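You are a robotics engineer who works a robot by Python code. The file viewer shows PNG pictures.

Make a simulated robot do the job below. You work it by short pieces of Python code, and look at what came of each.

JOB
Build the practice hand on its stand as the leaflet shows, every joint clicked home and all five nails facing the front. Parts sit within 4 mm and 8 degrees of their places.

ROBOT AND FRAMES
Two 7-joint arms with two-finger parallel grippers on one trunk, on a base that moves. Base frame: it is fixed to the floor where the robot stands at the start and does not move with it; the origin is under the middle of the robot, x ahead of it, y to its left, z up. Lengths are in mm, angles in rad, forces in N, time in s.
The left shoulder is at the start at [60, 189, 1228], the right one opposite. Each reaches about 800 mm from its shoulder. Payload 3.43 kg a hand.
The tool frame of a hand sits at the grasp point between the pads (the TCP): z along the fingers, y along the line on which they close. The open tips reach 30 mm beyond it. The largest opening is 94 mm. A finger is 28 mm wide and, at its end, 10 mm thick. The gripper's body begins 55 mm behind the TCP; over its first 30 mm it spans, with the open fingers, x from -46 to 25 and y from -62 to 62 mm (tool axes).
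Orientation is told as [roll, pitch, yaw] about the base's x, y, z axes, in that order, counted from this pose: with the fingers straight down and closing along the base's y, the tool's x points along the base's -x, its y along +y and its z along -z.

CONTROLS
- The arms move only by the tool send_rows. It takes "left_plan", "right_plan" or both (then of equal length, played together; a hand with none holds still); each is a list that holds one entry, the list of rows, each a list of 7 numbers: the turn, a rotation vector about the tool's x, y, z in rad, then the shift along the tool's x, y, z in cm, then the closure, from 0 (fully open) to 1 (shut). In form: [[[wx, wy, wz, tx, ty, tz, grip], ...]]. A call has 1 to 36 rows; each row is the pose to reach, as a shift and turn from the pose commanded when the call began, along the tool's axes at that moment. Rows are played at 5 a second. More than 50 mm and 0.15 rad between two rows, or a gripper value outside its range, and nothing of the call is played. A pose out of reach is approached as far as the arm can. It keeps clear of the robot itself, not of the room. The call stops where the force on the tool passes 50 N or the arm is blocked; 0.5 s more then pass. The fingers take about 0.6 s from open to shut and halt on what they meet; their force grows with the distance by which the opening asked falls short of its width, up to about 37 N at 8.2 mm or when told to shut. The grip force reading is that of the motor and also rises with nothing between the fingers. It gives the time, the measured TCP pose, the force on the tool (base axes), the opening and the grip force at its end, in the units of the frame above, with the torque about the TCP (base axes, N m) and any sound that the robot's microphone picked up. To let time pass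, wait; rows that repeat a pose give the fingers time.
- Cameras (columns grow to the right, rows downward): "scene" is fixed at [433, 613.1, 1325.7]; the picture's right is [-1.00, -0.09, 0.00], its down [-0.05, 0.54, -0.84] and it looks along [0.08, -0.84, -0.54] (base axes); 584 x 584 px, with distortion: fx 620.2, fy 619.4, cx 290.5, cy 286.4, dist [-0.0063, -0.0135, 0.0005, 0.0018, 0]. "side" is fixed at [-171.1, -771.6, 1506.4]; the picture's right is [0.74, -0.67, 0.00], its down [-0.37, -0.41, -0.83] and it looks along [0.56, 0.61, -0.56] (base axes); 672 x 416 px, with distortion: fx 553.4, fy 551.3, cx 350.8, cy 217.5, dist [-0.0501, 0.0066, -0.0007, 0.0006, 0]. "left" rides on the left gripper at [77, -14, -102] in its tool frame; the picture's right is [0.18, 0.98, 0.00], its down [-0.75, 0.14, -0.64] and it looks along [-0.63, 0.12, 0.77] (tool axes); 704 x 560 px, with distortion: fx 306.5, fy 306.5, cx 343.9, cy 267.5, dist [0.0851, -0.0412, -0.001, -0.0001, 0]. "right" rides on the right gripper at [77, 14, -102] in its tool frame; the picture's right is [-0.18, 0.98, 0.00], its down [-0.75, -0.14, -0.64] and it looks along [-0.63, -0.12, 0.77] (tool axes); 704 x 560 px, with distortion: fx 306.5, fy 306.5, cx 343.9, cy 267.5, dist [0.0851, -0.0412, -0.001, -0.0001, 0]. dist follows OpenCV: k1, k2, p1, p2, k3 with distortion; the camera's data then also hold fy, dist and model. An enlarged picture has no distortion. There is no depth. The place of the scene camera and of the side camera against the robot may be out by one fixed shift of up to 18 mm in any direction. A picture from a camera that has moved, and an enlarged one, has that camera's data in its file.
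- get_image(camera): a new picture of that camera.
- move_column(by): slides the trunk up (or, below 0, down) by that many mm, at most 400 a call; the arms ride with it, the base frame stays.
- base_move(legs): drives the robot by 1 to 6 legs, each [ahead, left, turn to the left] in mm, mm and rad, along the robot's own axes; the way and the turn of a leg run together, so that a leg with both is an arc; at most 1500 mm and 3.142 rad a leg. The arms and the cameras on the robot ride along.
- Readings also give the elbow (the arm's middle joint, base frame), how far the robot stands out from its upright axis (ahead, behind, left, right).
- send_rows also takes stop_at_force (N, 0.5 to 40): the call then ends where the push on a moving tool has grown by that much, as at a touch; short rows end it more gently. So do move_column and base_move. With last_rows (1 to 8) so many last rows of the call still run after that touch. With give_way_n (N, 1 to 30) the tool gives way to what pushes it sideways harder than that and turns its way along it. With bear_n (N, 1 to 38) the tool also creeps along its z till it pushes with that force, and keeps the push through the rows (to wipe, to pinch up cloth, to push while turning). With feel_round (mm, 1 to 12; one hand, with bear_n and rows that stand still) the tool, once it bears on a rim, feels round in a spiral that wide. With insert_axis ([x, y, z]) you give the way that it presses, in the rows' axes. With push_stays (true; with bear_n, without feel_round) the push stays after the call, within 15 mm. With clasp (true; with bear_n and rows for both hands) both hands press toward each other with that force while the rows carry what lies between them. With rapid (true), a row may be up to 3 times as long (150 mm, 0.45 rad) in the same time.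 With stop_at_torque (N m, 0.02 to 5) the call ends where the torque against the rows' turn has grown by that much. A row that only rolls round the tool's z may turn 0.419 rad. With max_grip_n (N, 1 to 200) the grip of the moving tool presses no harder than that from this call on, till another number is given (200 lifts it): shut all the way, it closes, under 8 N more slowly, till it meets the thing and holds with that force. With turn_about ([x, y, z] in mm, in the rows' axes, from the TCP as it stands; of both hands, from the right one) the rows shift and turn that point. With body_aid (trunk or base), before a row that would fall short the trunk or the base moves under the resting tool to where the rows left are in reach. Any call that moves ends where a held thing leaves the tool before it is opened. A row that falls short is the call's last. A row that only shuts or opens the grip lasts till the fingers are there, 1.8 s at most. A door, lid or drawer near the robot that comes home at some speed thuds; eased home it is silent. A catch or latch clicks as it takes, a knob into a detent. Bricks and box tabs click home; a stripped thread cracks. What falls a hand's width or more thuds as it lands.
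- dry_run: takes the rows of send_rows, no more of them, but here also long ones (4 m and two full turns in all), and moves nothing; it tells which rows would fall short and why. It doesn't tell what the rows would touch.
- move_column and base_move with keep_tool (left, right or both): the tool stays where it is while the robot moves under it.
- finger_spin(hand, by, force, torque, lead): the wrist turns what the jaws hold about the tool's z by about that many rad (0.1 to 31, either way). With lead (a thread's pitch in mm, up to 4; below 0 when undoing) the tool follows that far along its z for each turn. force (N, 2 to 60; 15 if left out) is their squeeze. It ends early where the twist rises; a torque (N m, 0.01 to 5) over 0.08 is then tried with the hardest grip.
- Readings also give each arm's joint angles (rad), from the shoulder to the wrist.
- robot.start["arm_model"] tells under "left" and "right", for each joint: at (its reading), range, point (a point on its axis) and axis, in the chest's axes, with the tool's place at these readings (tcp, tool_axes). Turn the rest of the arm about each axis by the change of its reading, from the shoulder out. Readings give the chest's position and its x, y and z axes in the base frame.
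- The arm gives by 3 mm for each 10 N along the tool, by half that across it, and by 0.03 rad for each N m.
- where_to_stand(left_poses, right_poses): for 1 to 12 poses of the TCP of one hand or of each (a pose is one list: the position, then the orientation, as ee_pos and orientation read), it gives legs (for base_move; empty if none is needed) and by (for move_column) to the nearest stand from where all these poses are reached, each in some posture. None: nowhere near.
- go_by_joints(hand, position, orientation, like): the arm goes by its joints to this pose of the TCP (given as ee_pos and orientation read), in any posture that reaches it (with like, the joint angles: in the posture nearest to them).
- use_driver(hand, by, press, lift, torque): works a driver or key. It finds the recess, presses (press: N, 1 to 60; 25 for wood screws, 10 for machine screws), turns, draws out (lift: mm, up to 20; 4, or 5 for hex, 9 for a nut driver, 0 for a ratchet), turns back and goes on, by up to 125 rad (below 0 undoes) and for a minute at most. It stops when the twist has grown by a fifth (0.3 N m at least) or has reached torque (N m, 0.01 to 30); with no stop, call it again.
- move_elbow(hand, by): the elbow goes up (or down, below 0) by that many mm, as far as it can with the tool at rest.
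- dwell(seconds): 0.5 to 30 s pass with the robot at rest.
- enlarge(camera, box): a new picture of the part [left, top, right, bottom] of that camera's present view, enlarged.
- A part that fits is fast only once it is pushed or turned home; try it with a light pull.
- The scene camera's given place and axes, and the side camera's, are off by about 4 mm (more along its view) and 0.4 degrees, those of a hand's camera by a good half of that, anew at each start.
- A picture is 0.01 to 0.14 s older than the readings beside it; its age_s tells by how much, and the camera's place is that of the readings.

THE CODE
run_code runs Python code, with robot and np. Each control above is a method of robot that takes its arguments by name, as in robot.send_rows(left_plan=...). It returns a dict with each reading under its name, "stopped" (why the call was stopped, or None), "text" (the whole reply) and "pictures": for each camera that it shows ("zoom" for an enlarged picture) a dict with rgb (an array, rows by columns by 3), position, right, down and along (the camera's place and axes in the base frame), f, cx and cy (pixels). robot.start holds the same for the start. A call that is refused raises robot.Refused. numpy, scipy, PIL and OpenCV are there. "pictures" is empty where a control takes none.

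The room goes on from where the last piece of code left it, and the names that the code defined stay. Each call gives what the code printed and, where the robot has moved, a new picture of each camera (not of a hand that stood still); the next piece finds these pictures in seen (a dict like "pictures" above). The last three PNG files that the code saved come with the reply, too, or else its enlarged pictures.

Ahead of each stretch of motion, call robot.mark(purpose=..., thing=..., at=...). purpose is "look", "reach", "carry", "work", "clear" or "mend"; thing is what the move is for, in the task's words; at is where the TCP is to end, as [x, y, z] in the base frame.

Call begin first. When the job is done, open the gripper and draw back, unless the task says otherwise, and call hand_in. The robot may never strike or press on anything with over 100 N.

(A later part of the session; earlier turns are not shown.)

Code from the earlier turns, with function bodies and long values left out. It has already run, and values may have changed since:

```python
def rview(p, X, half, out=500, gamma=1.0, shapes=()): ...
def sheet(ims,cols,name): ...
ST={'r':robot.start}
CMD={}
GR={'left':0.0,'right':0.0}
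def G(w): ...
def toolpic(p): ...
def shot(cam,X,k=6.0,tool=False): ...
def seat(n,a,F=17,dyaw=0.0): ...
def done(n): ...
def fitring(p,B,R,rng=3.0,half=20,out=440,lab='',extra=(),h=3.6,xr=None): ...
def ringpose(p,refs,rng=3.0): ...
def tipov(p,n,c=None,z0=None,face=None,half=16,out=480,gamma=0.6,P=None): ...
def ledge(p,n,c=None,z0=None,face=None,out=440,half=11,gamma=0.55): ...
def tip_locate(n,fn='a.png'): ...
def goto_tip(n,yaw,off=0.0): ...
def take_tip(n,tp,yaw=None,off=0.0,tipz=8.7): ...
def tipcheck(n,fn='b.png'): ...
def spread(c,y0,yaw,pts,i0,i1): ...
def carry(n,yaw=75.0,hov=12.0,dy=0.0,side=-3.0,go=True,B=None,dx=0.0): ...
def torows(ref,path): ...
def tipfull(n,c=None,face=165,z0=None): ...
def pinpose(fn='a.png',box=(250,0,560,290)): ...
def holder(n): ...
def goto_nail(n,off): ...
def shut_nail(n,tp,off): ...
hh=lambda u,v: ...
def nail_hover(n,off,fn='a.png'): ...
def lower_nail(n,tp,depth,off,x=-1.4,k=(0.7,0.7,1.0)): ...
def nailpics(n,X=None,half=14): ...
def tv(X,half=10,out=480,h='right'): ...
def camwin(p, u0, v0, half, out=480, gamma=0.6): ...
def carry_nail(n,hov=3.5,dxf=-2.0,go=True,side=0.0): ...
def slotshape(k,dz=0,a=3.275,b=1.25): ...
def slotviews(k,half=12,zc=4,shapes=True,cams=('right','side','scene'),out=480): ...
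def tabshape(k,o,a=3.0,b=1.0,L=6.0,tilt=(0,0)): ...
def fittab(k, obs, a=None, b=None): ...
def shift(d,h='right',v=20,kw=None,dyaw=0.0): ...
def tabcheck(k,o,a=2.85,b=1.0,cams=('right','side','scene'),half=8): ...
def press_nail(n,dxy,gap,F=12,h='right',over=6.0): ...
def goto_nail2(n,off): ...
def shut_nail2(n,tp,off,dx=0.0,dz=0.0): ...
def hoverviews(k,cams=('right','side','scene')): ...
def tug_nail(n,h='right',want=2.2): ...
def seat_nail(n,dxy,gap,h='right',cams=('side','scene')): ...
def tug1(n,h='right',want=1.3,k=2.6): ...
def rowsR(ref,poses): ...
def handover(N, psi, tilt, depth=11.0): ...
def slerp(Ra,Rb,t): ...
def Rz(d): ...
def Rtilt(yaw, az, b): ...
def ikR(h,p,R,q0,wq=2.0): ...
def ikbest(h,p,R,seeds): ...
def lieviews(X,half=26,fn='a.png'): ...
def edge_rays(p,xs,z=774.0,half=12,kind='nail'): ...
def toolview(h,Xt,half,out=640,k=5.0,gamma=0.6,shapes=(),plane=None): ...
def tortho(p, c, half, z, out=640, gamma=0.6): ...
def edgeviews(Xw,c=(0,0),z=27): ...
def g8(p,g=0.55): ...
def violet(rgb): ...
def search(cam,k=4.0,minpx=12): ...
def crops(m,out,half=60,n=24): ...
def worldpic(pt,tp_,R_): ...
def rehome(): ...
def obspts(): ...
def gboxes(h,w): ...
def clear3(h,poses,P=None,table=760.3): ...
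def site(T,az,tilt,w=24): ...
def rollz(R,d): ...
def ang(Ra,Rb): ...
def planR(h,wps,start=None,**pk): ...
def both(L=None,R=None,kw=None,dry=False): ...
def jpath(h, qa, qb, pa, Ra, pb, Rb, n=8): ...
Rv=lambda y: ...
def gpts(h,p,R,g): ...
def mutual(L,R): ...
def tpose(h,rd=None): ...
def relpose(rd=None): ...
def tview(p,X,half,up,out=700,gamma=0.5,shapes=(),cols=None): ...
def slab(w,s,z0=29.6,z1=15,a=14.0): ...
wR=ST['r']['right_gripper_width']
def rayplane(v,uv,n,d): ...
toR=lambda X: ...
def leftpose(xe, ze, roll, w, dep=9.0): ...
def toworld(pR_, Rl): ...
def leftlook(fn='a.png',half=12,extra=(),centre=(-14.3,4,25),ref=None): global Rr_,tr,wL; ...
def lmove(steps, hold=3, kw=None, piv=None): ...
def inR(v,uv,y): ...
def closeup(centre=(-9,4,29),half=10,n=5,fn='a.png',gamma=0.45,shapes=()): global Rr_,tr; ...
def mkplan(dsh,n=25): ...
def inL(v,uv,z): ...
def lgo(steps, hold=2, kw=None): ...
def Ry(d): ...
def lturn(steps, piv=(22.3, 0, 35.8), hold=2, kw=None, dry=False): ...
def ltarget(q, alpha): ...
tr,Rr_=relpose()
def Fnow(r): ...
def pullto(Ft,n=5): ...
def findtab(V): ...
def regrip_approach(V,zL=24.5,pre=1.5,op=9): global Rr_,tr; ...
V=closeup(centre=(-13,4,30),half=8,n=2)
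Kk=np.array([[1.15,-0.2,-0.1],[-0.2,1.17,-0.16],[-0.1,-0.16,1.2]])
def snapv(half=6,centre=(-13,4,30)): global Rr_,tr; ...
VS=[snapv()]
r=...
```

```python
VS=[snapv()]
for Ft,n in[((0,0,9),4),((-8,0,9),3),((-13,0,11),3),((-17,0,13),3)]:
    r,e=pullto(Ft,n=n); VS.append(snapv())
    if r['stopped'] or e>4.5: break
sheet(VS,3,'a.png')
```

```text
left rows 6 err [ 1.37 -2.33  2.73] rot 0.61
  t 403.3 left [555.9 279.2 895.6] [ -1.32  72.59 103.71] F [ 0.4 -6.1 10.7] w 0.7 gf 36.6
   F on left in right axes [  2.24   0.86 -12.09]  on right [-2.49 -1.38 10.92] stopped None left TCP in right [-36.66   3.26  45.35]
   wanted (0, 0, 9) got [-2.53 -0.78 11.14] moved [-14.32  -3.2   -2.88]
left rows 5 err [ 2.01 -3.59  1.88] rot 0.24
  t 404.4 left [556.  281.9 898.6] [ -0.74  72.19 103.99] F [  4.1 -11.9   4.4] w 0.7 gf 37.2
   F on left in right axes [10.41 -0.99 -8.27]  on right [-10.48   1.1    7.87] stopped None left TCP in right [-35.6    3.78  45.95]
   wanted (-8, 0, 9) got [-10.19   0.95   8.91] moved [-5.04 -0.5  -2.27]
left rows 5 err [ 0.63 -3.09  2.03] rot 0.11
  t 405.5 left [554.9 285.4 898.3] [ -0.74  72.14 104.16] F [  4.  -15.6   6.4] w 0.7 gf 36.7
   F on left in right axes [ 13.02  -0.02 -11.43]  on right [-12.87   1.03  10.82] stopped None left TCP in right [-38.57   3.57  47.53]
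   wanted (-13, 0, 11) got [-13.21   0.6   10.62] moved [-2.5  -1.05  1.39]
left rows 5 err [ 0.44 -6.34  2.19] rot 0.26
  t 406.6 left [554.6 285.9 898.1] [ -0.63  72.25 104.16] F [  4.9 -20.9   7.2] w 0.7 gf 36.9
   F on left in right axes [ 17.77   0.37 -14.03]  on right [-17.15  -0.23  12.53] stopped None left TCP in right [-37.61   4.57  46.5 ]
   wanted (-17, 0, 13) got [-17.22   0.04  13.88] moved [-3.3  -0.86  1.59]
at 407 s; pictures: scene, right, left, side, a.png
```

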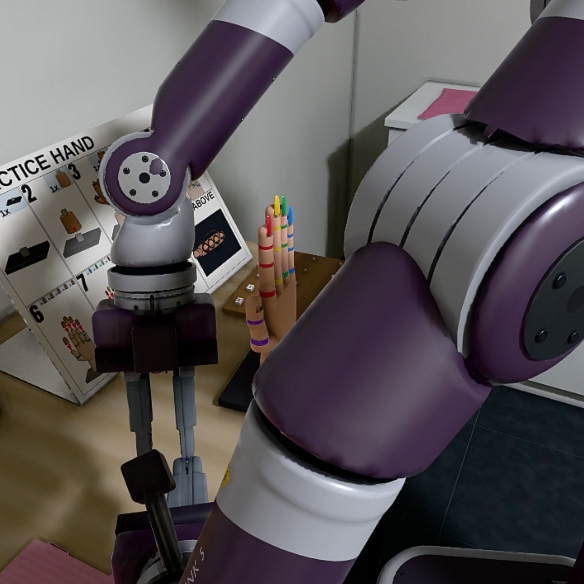

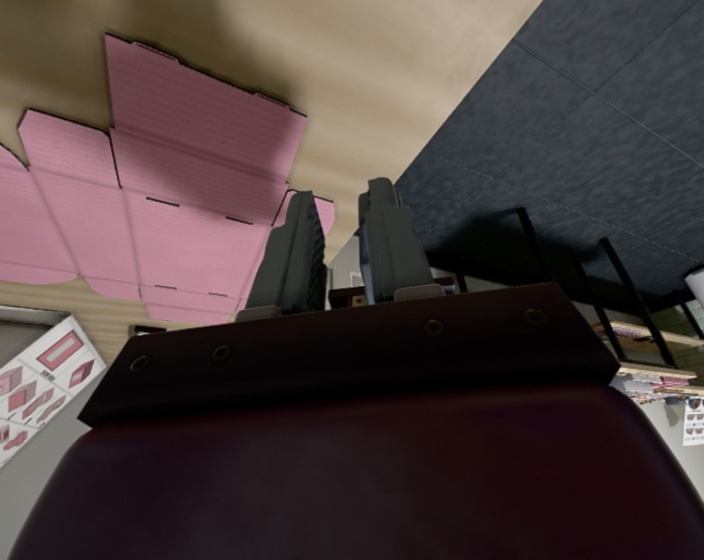

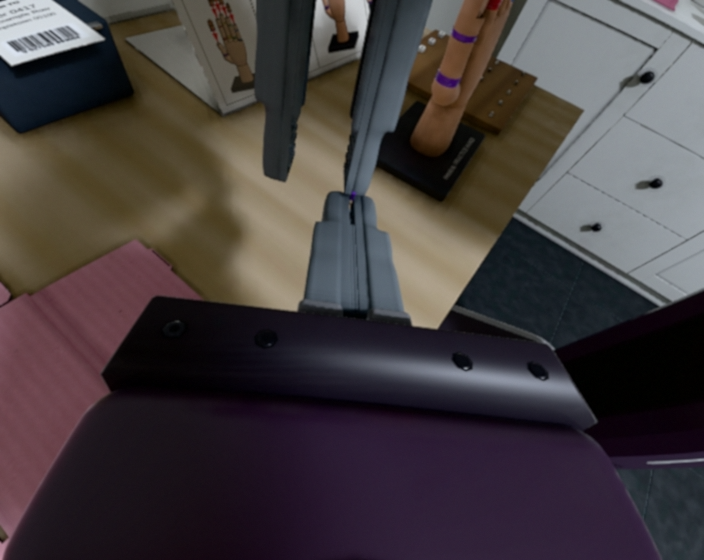

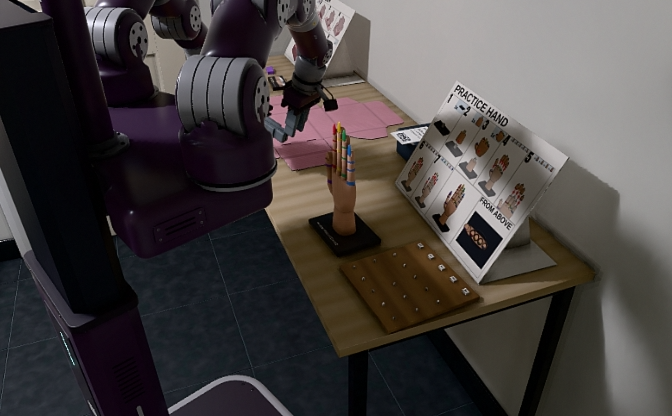

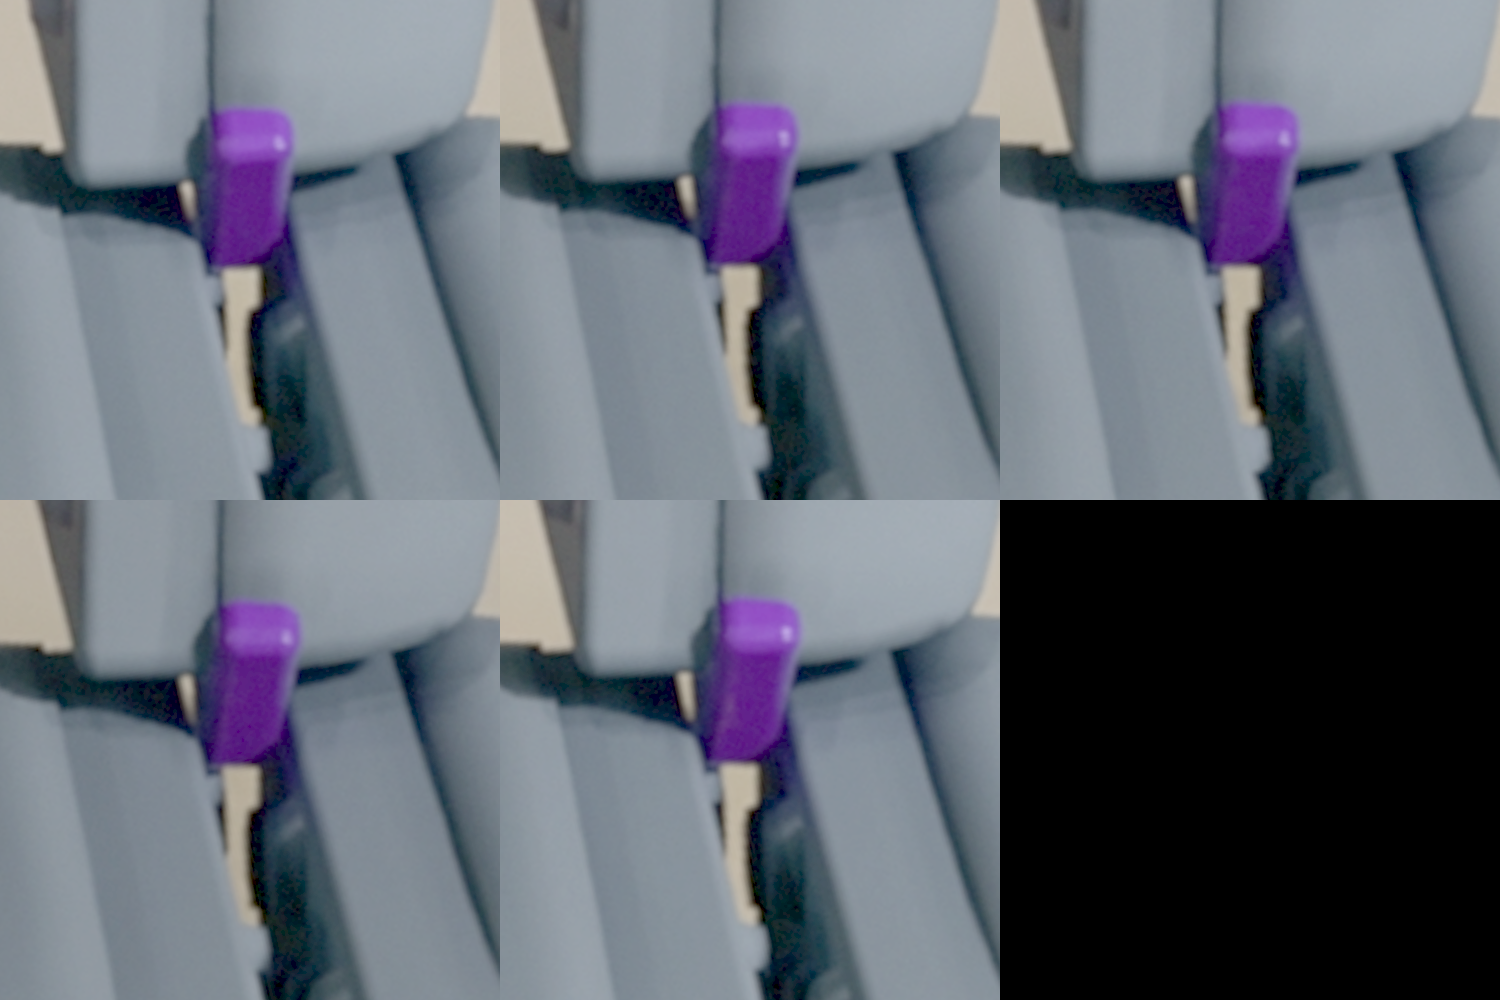

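```python
VS=[snapv()]
for Ft,n in[((-16,0,6),3),((-15,0,1),3),((-15,0,-4),3)]:
    r,e=pullto(Ft,n=n); VS.append(snapv())
    if r['stopped'] or e>4.5: break
sheet(VS,2,'a.png')
```

```text
left rows 5 err [ 1.21 -5.38 -0.25] rot 0.21
  t 407.7 left [556.9 284.6 901.8] [ -0.74  71.85 104.28] F [  3.9 -14.9  -0.7] w 0.7 gf 37.1
   F on left in right axes [14.72  0.06 -4.58]  on right [-14.93   0.84   4.1 ] stopped None left TCP in right [-37.29   4.13  46.28]
   wanted (-16, 0, 6) got [-14.01   0.17   4.41] moved [ 0.32 -0.89 -6.66]
left rows 5 err [ 0.5  -5.51 -1.75] rot 0.36
  t 408.8 left [556.9 284.8 903.6] [ -0.46  71.68 104.39] F [  3.8 -15.2  -2.1] w 0.7 gf 37.1
   F on left in right axes [15.43  0.32 -3.44]  on right [-16.27   0.54   1.27] stopped None left TCP in right [-35.26   4.16  45.57]
   wanted (-15, 0, 1) got [-15.86  -0.13   2.83] moved [-1.26 -0.78 -3.05]
left rows 5 err [-0.68 -4.66 -3.93] rot 0.94
  t 409.9 left [556.9 283.8 906.8] [ -0.29  71.1  104.74] F [  3.3 -10.3 -13.3] w 0.7 gf 36.5
   F on left in right axes [14.73 -0.14  8.77]  on right [-15.39   0.79  -8.54] stopped None left TCP in right [-35.48   4.29  46.23]
   wanted (-15, 0, -4) got [-14.59   0.42  -8.64] moved [ 0.13 -0.66 -5.77]
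at 410 s; pictures: scene, right, left, side, a.png
```

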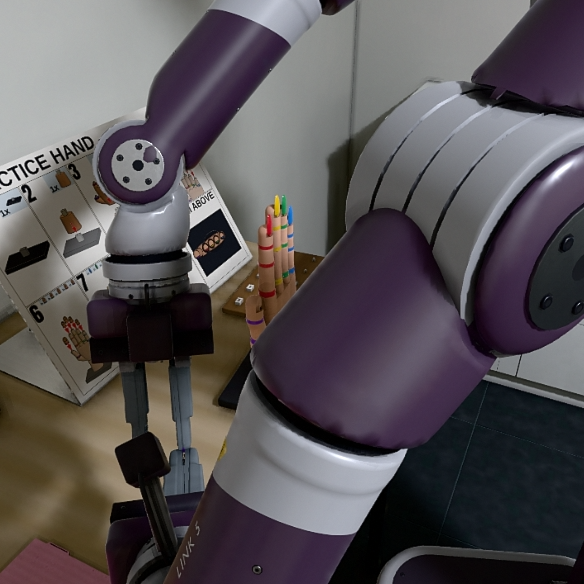

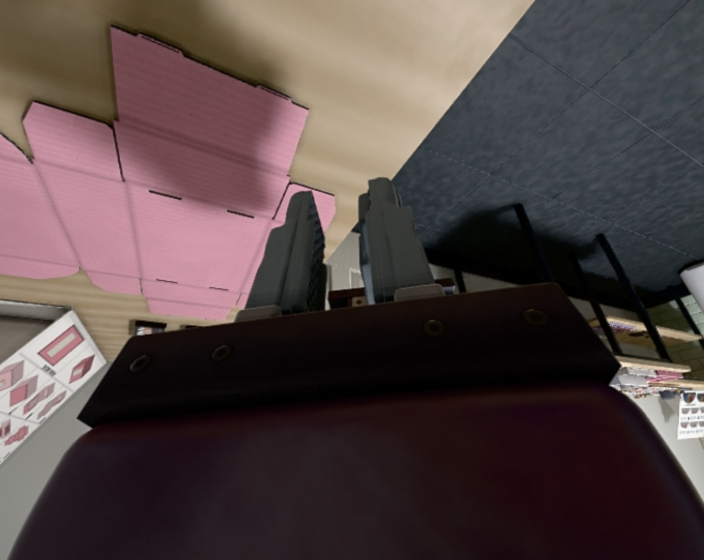

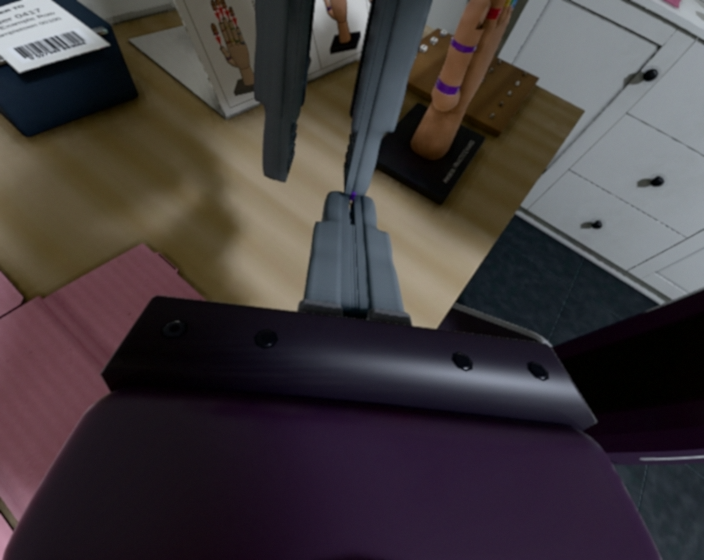

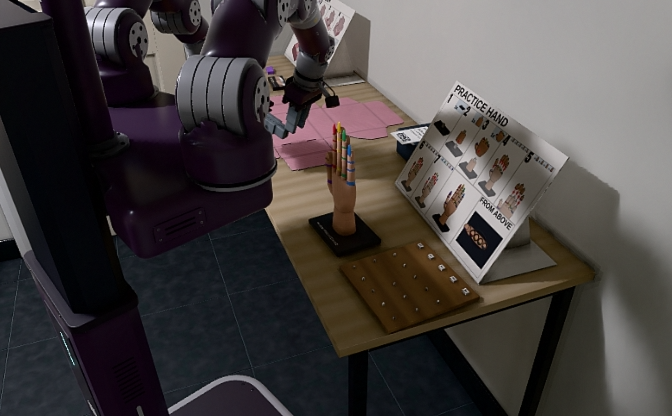

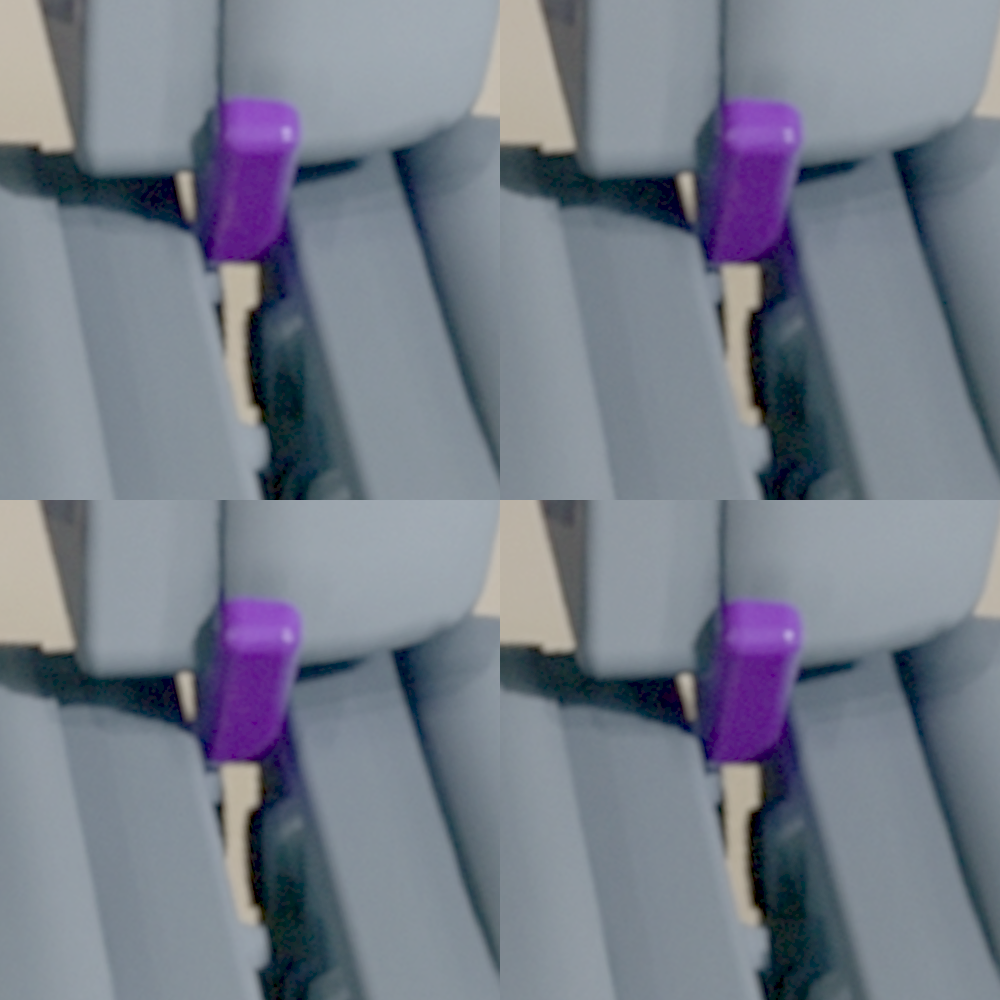

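```python
def reseat(up=2.0,dx=0.0):
    F0=Fnow(ST['r']); d=np.linalg.solve(Kk,np.array([0,0,-1.0])-F0)*0.9; g=G(5); n=int(np.clip(np.linalg.norm(d)/5,2,6))
    e=d+[dx,0,-up]
    return lgo([(*(d*i/n),1.0) for i in range(1,n+1)]+[(*d,1.0),(*d,g),(*e,g),(*e,g),(*e,1.0)],hold=1)
def rock(ncyc=2,lo=-36,hi=22,m=12):
    u=np.array([0.16,0.93,0.12]); ys=[]
    t=np.arange(1,ncyc*m+1)/m; s=-np.sin(2*np.pi*t); ys=np.where(s<0,-s*lo,s*hi)
    r=lgo([tuple(u*y) for y in ys],hold=2)
    if r['stopped']: CMD['left']=tpose('left')
    return r
r=reseat(); VS=[snapv()]
if r['left_gripper_width']>0.15:
    r,e=pullto((13,0,12),n=5); VS.append(snapv())
    r=rock(2); VS.append(snapv())
sheet(VS,3,'a.png')
```

```text
left rows 8 err [0.03 1.33 1.79] rot 0.5
  t 412.1 left [557.5 279.4 903.4] [ -0.29  71.56 104.45] F [-2.4  0.4  0.2] w 0.8 gf 36.9
   F on left in right axes [-1.05  2.2   0.08]  on right [-0.21 -2.82 -2.28] stopped None left TCP in right [-38.18   3.63  42.8 ]
left rows 7 err [-0.34  4.81  6.97] rot 0.97
  t 413.6 left [554.4 274.1 891.5] [ -1.72  72.94 103.13] F [-3.5  9.2 16.8] w 0.8 gf 37.0
   F on left in right axes [-14.43   0.46 -13.07]  on right [14.3  -1.31 12.92] stopped None left TCP in right [-38.48   5.03  43.95]
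   wanted (13, 0, 12) got [14.61 -0.78 12.94] moved [13.15  4.91 13.39]
left rows 26 err [27.36 11.71  5.67] rot 0.7
  t 414.8 left [582.1 281.  890.2] [  0.06  72.31 104.34] F [ 0.6 -0.5  0.1] w 0.0 gf 27.2
  | stopped in row 4 (left hand): the held thing left the tool; the commanded pose is now the measured one
   F on left in right axes [ 0.58 -0.45 -0.28]  on right [-0.7  -0.31  0.24] stopped stopped in row 4 (left hand): the held thing left the tool; the commanded pose is now the measured one left TCP in right [-30.7  -20.81  53.25]
at 415 s; pictures: scene, right, left, side, a.png
```

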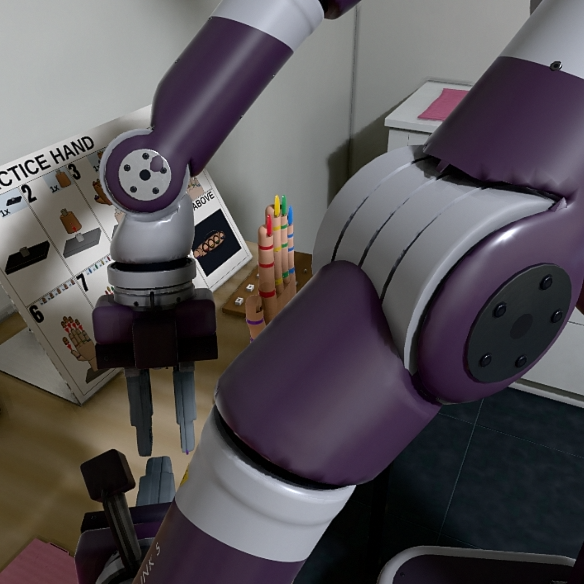

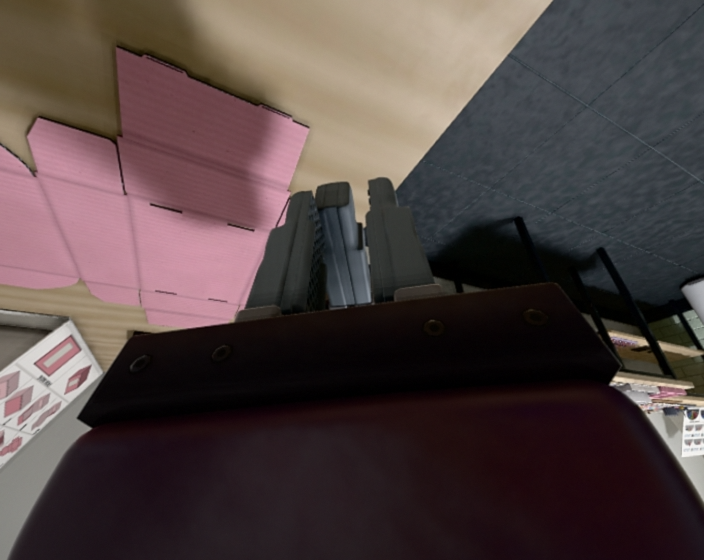

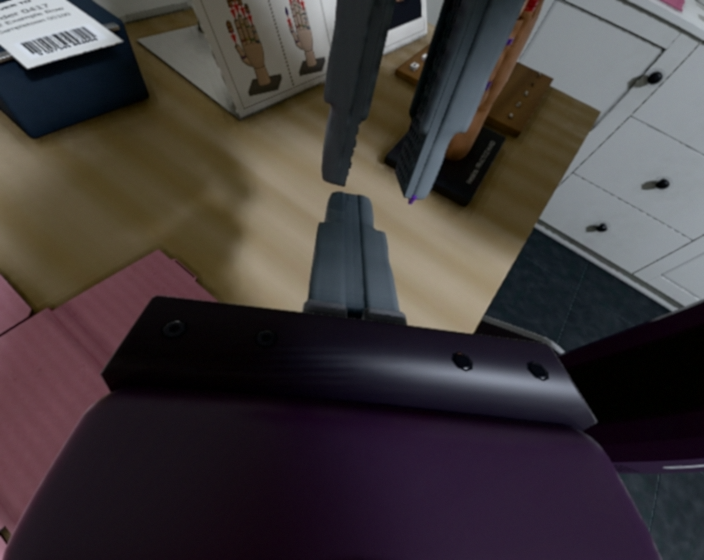

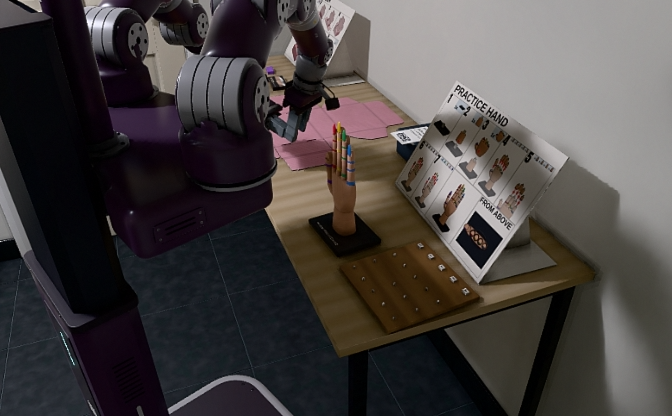

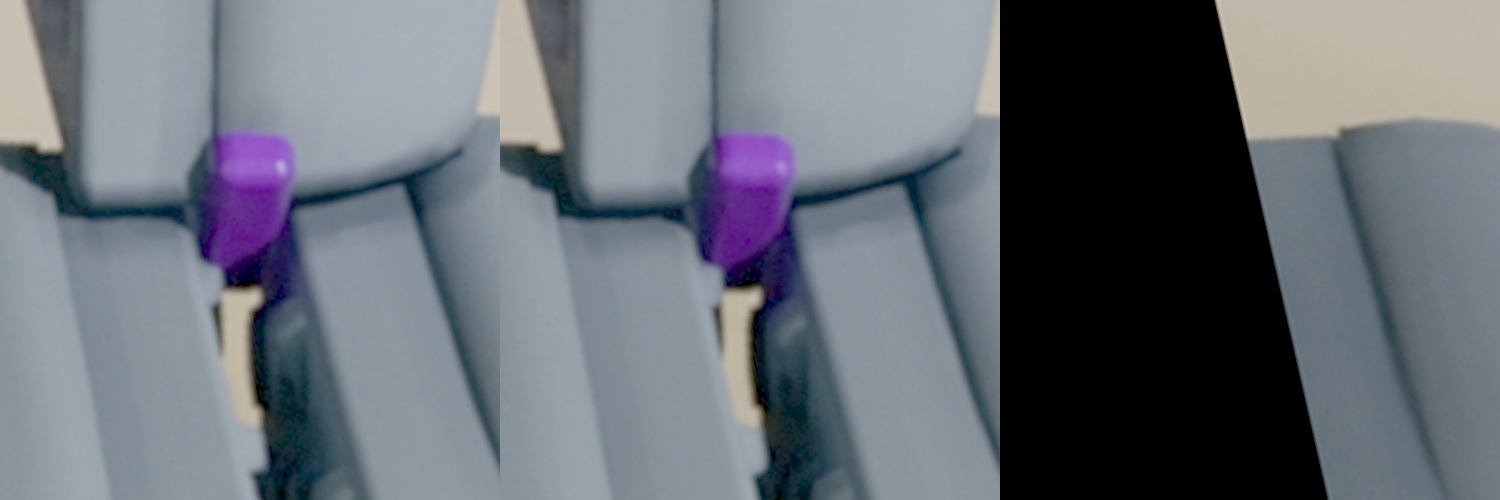

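```python
GR['left']=1.0
V=closeup(centre=(-11,4,30),half=9,n=4)
pr_,Rr=tpose('right'); X=pr_+Rr@np.array([-10,wR/2+4,31])
vs=[rview(shot(c,X),X,12,out=700,gamma=0.6) for c in('side','scene')]
sheet(vs,2,'b.png')
```

```text
cam in right tool [-135.31  -28.53  -24.1 ]
at 415 s; pictures: a.png, b.png
```

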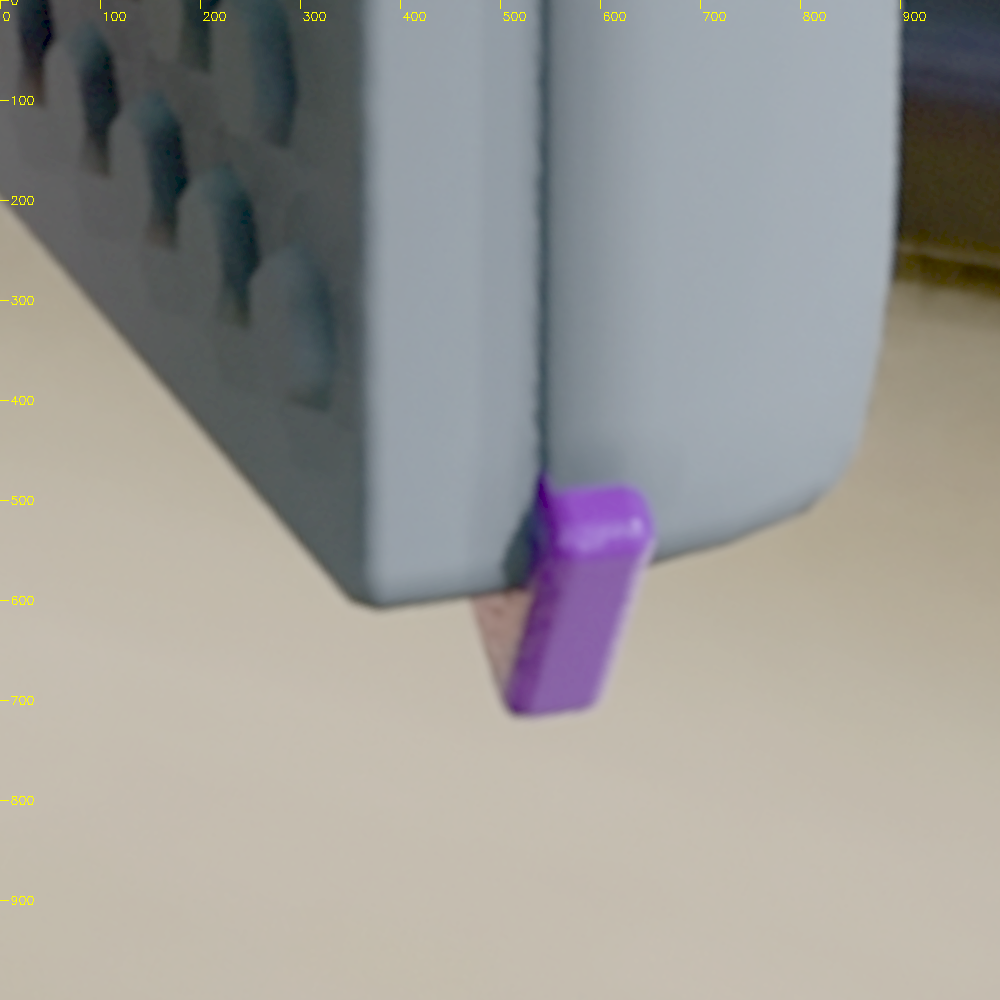

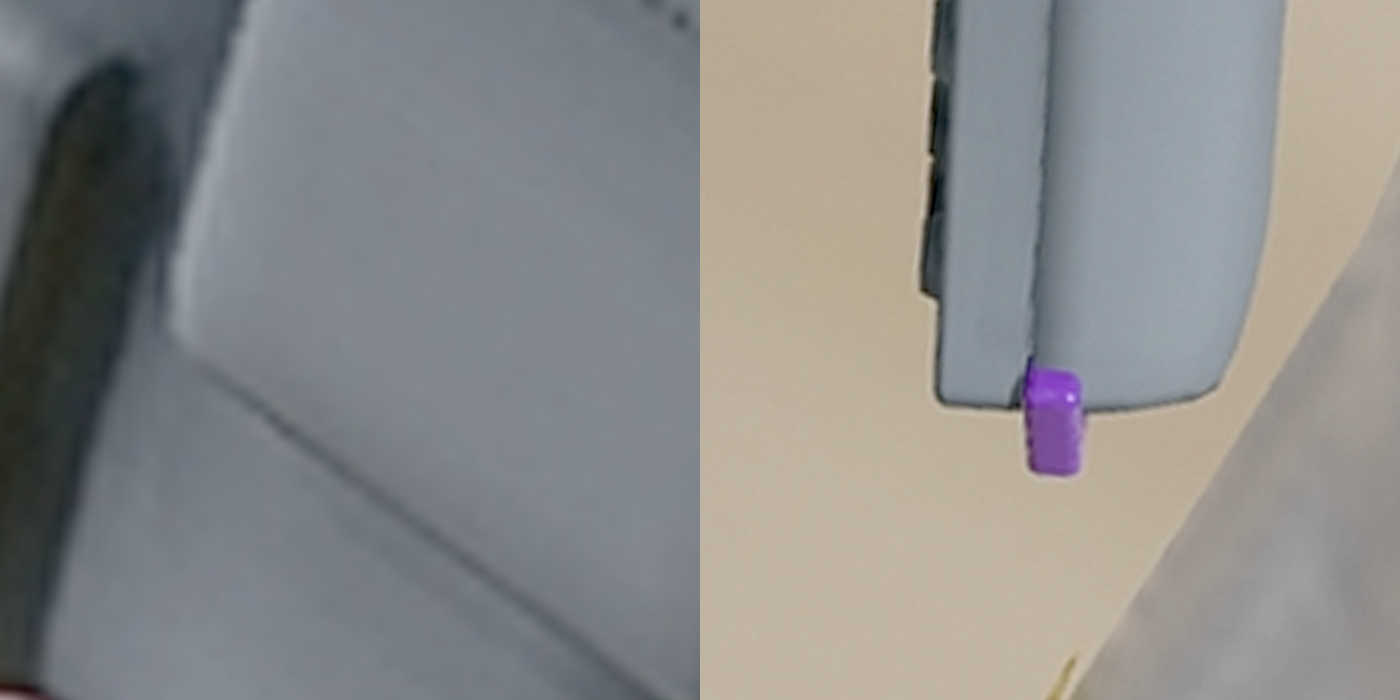

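```python
r=regrip_approach(V,zL=25,pre=1.0)
V=closeup(centre=(-13,4,30),half=8,n=2)
def offs(V):
    global tr,Rr_
    tr,Rr_=relpose(); uv=findtab(V); zc=(tr+Rr_@np.array([-13.0,wR/2+3.7,31.5]))[2]; return inL(V,uv,zc)
print(offs(V))
```

```text
(np.float64(550.6268526591107), np.int64(712)) [19.05 25.03 18.62]
move [-6.38 25.13 -7.35]
left rows 7 err [-0.22 -0.06 -0.29] rot 0.35
  t 416.4 left [556.7 277.8 899. ] [  0.11  72.25 104.74] F [ 0.4  0.1 -1.2] w 8.9 gf 0.0
   F on left in right axes [ 0.39 -0.37  1.15]  on right [-0.07 -0.8  -0.9 ] stopped None left TCP in right [-37.16   4.34  45.39]
cam in right tool [-141.8    -2.95  -32.04]
[11.67  0.37 24.29]
at 416 s; pictures: scene, left, side, a.png
```

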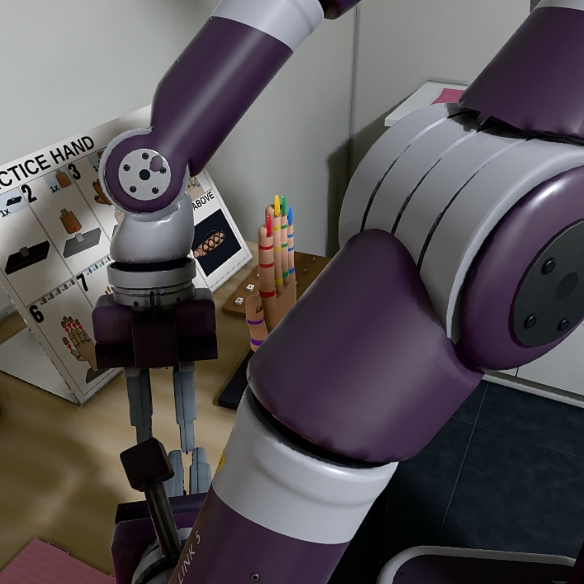

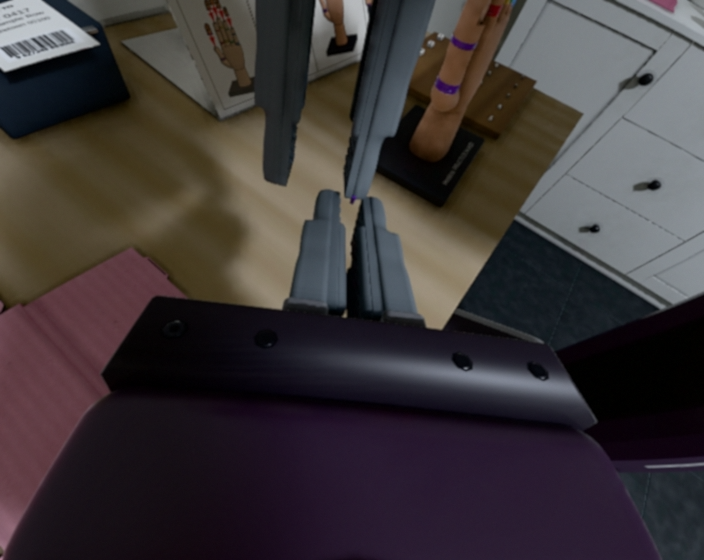

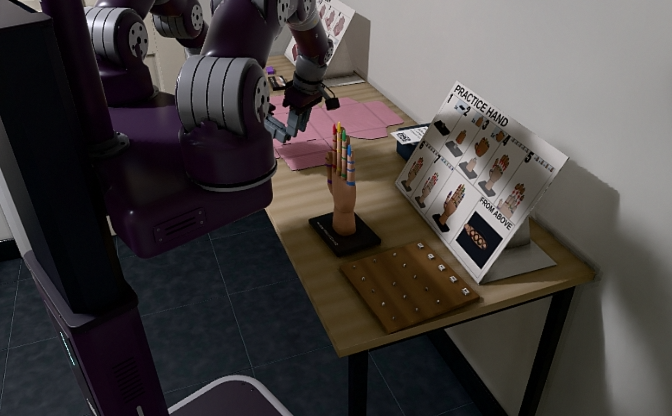

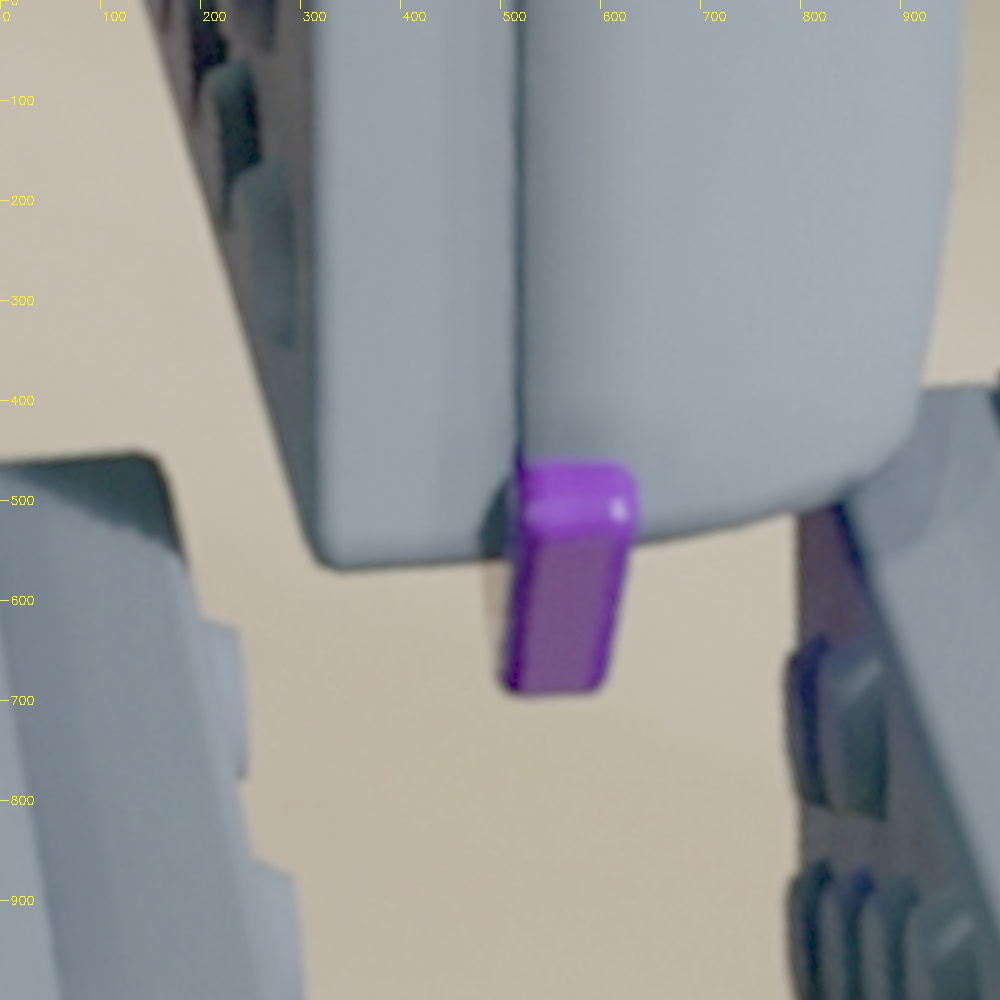

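```python
r=lgo([(0,0.5,-1.0),(0,0.5,-1.0,1.0)],hold=1,kw=dict(max_grip_n=200)); VS=[snapv()]
def rock(ncyc=2,lo=-23,hi=22,m=16,u=(0.16,0.93,0.16)):
    t=np.arange(1,ncyc*m+1)/m; s=-np.sin(2*np.pi*t); ys=np.where(s<0,-s*lo,s*hi)
    r=lgo([tuple(np.array(u)*y) for y in ys],hold=2)
    if r['stopped']: CMD['left']=tpose('left'); GR['left']=1.0
    else: print('   F',Fnow(r))
    return r
if r['left_gripper_width']>0.15:
    r,e=pullto((12,0,8),n=4); VS.append(snapv())
    for k in range(2):
        r=rock(2); VS.append(snapv())
        if r['stopped']: break
sheet(VS,2,'a.png')
```

```text
left rows 3 err [-0.63 -0.2   0.17] rot 0.32
  t 417.3 left [555.9 277.2 900.4] [  0.46  72.08 104.91] F [0.8 0.2 0. ] w 1.0 gf 36.9
   F on left in right axes [ 0.03 -0.82  0.02]  on right [-0.07  0.3  -1.88] stopped None left TCP in right [-37.25   5.08  44.37]
left rows 6 err [-0.76  4.17  4.18] rot 0.75
  t 418.6 left [555.4 273.2 892.4] [ -0.86  72.94 103.76] F [-3.1  9.6 12.6] w 0.9 gf 36.9
   F on left in right axes [-13.41   0.03  -8.98]  on right [11.99  0.56  8.16] stopped None left TCP in right [-35.88   4.47  45.02]
   wanted (12, 0, 8) got [12.52 -0.23  7.97] moved [11.61  2.53  8.56]
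left rows 34 err [-0.16  4.77  5.28] rot 0.66
  t 425.5 left [556.  273.8 893.5] [ -0.69  72.88 103.88] F [-3.4  7.6  9.6] w 0.9 gf 37.1
   F on left in right axes [-10.76   0.94  -6.7 ]  on right [12.01  0.39  5.74] stopped None left TCP in right [-36.19   4.35  45.65]
   F [11.72 -0.41  7.13]
left rows 34 err [0.14 3.27 3.78] rot 0.74
  t 432.4 left [556.3 272.3 892. ] [ -0.57  72.99 103.93] F [-2.8  9.5 11.4] w 0.9 gf 36.7
   F on left in right axes [-12.85  -0.27  -7.92]  on right [12.15 -0.96  7.66] stopped None left TCP in right [-34.88   4.37  46.19]
   F [13.   -0.    8.16]
at 432 s; pictures: scene, right, left, side, a.png
```

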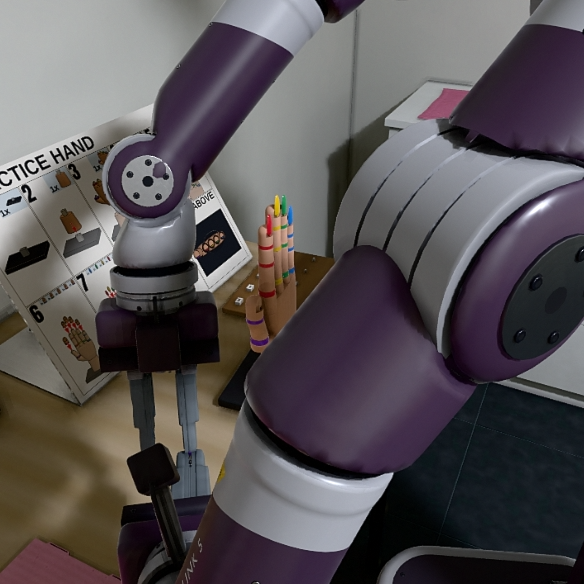

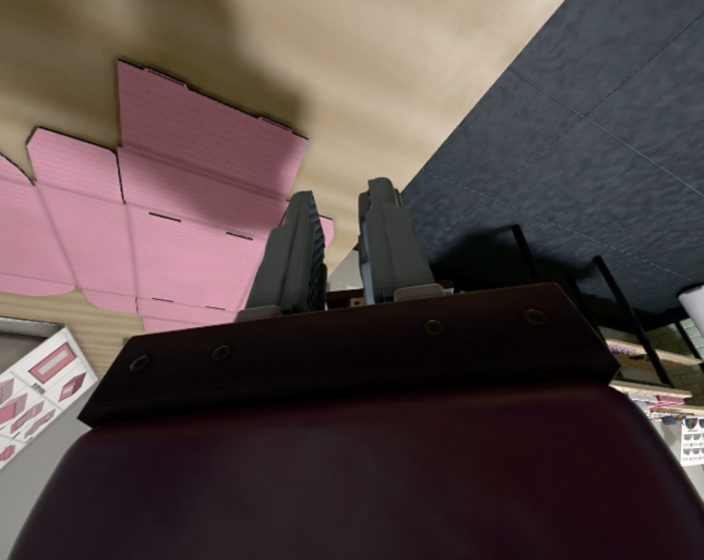

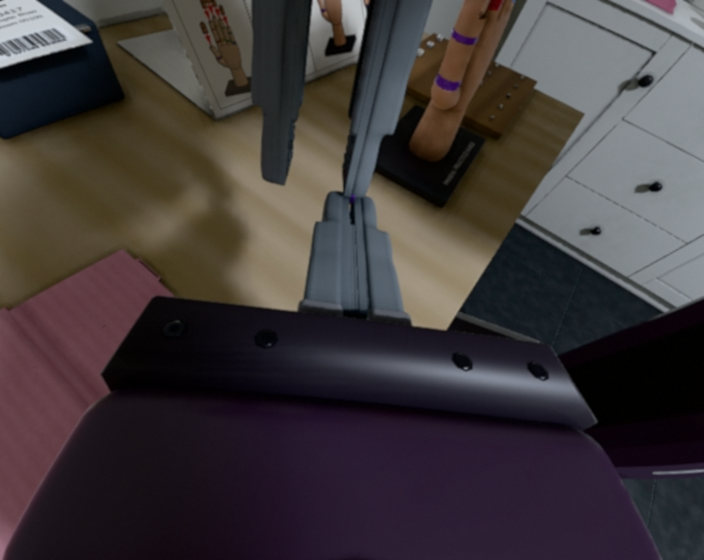

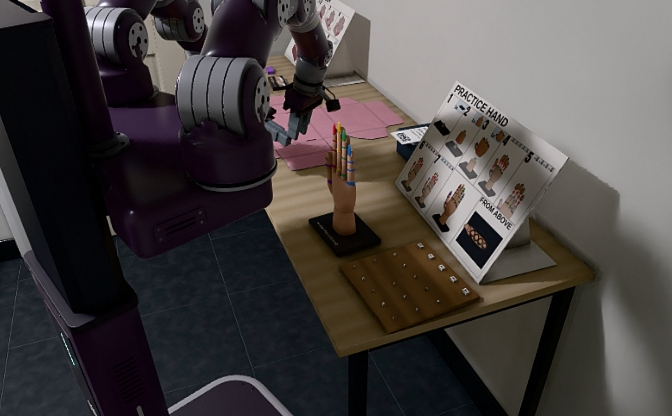

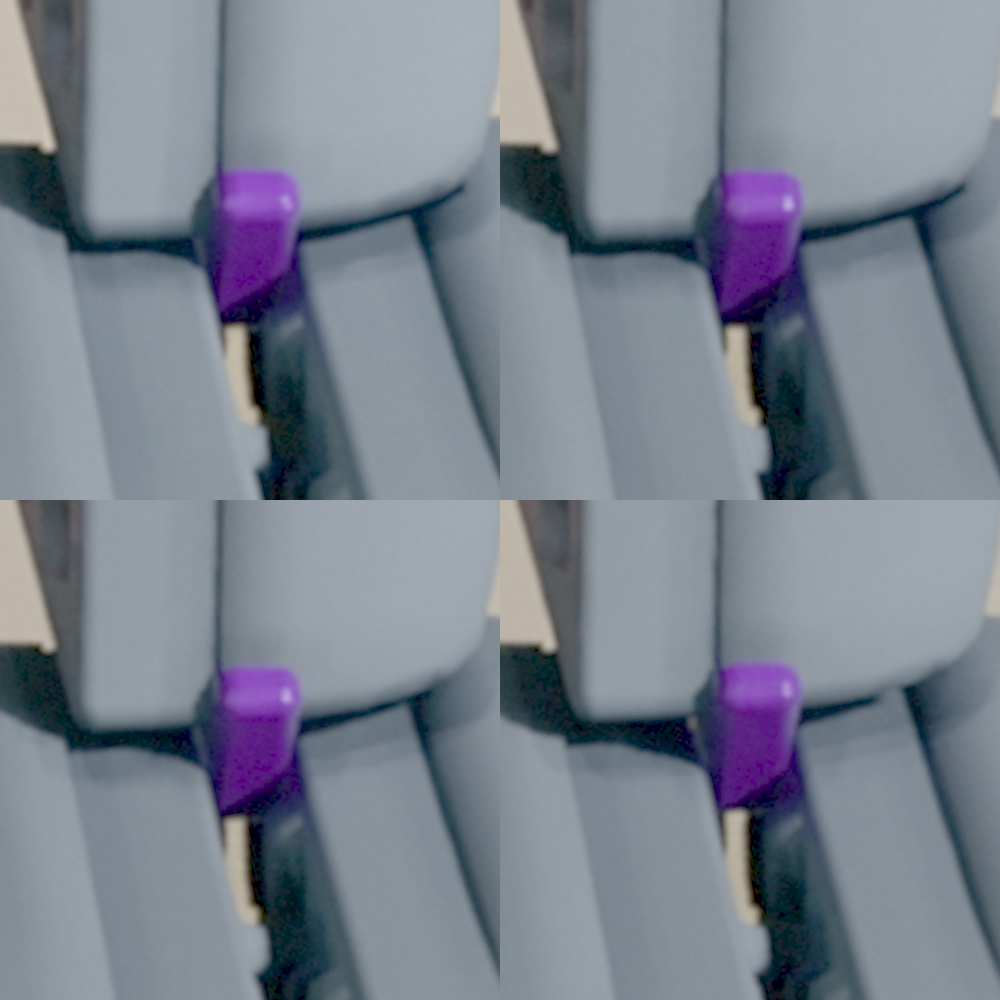

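```python
r=reseat(up=2.0,dx=-0.5); VS=[snapv()]
if r['left_gripper_width']>0.15:
    r,e=pullto((17,0,12),n=5); VS.append(snapv())
    for k in range(2):
        r=rock(2 if k==0 else 1,lo=-22,hi=22,u=(0.16,0.93,0.2)); VS.append(snapv())
        if r['stopped']: break
sheet(VS,2,'a.png')
```

```text
left rows 8 err [-0.83 -0.07  1.69] rot 0.43
  t 434.6 left [556.3 277.2 903.6] [  0.34  71.91 104.74] F [-2.1  1.5 -0.1] w 1.0 gf 36.2
   F on left in right axes [-1.89  1.63  0.68]  on right [-0.39 -1.89 -4.98] stopped None left TCP in right [-36.81   6.07  43.  ]
left rows 7 err [0.84 6.58 8.28] rot 1.32
  t 436.0 left [555.8 271.9 890.6] [ -2.06  73.45 102.5 ] F [-6.8 14.2 17.8] w 1.0 gf 37.2
   F on left in right axes [-20.02   2.05 -12.63]  on right [19.37 -1.33 13.33] stopped None left TCP in right [-38.03   3.69  44.97]
   wanted (17, 0, 12) got [19.9  -1.16 13.27] moved [17.01  5.19 14.65]
left rows 34 err [19.94  6.58  5.68] rot 0.54
  t 437.6 left [574.9 271.9 888. ] [ -0.63  72.77 103.48] F [ 0.   0.4 -0.1] w 0.0 gf 27.0
  | stopped in row 6 (left hand): the held thing left the tool; the commanded pose is now the measured one
   F on left in right axes [-0.34 -0.1   0.22]  on right [-0.5   0.12  1.21] stopped stopped in row 6 (left hand): the held thing left the tool; the commanded pose is now the measured one left TCP in right [-23.66 -10.94  52.23]
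at 438 s; pictures: scene, right, left, side, a.png
```

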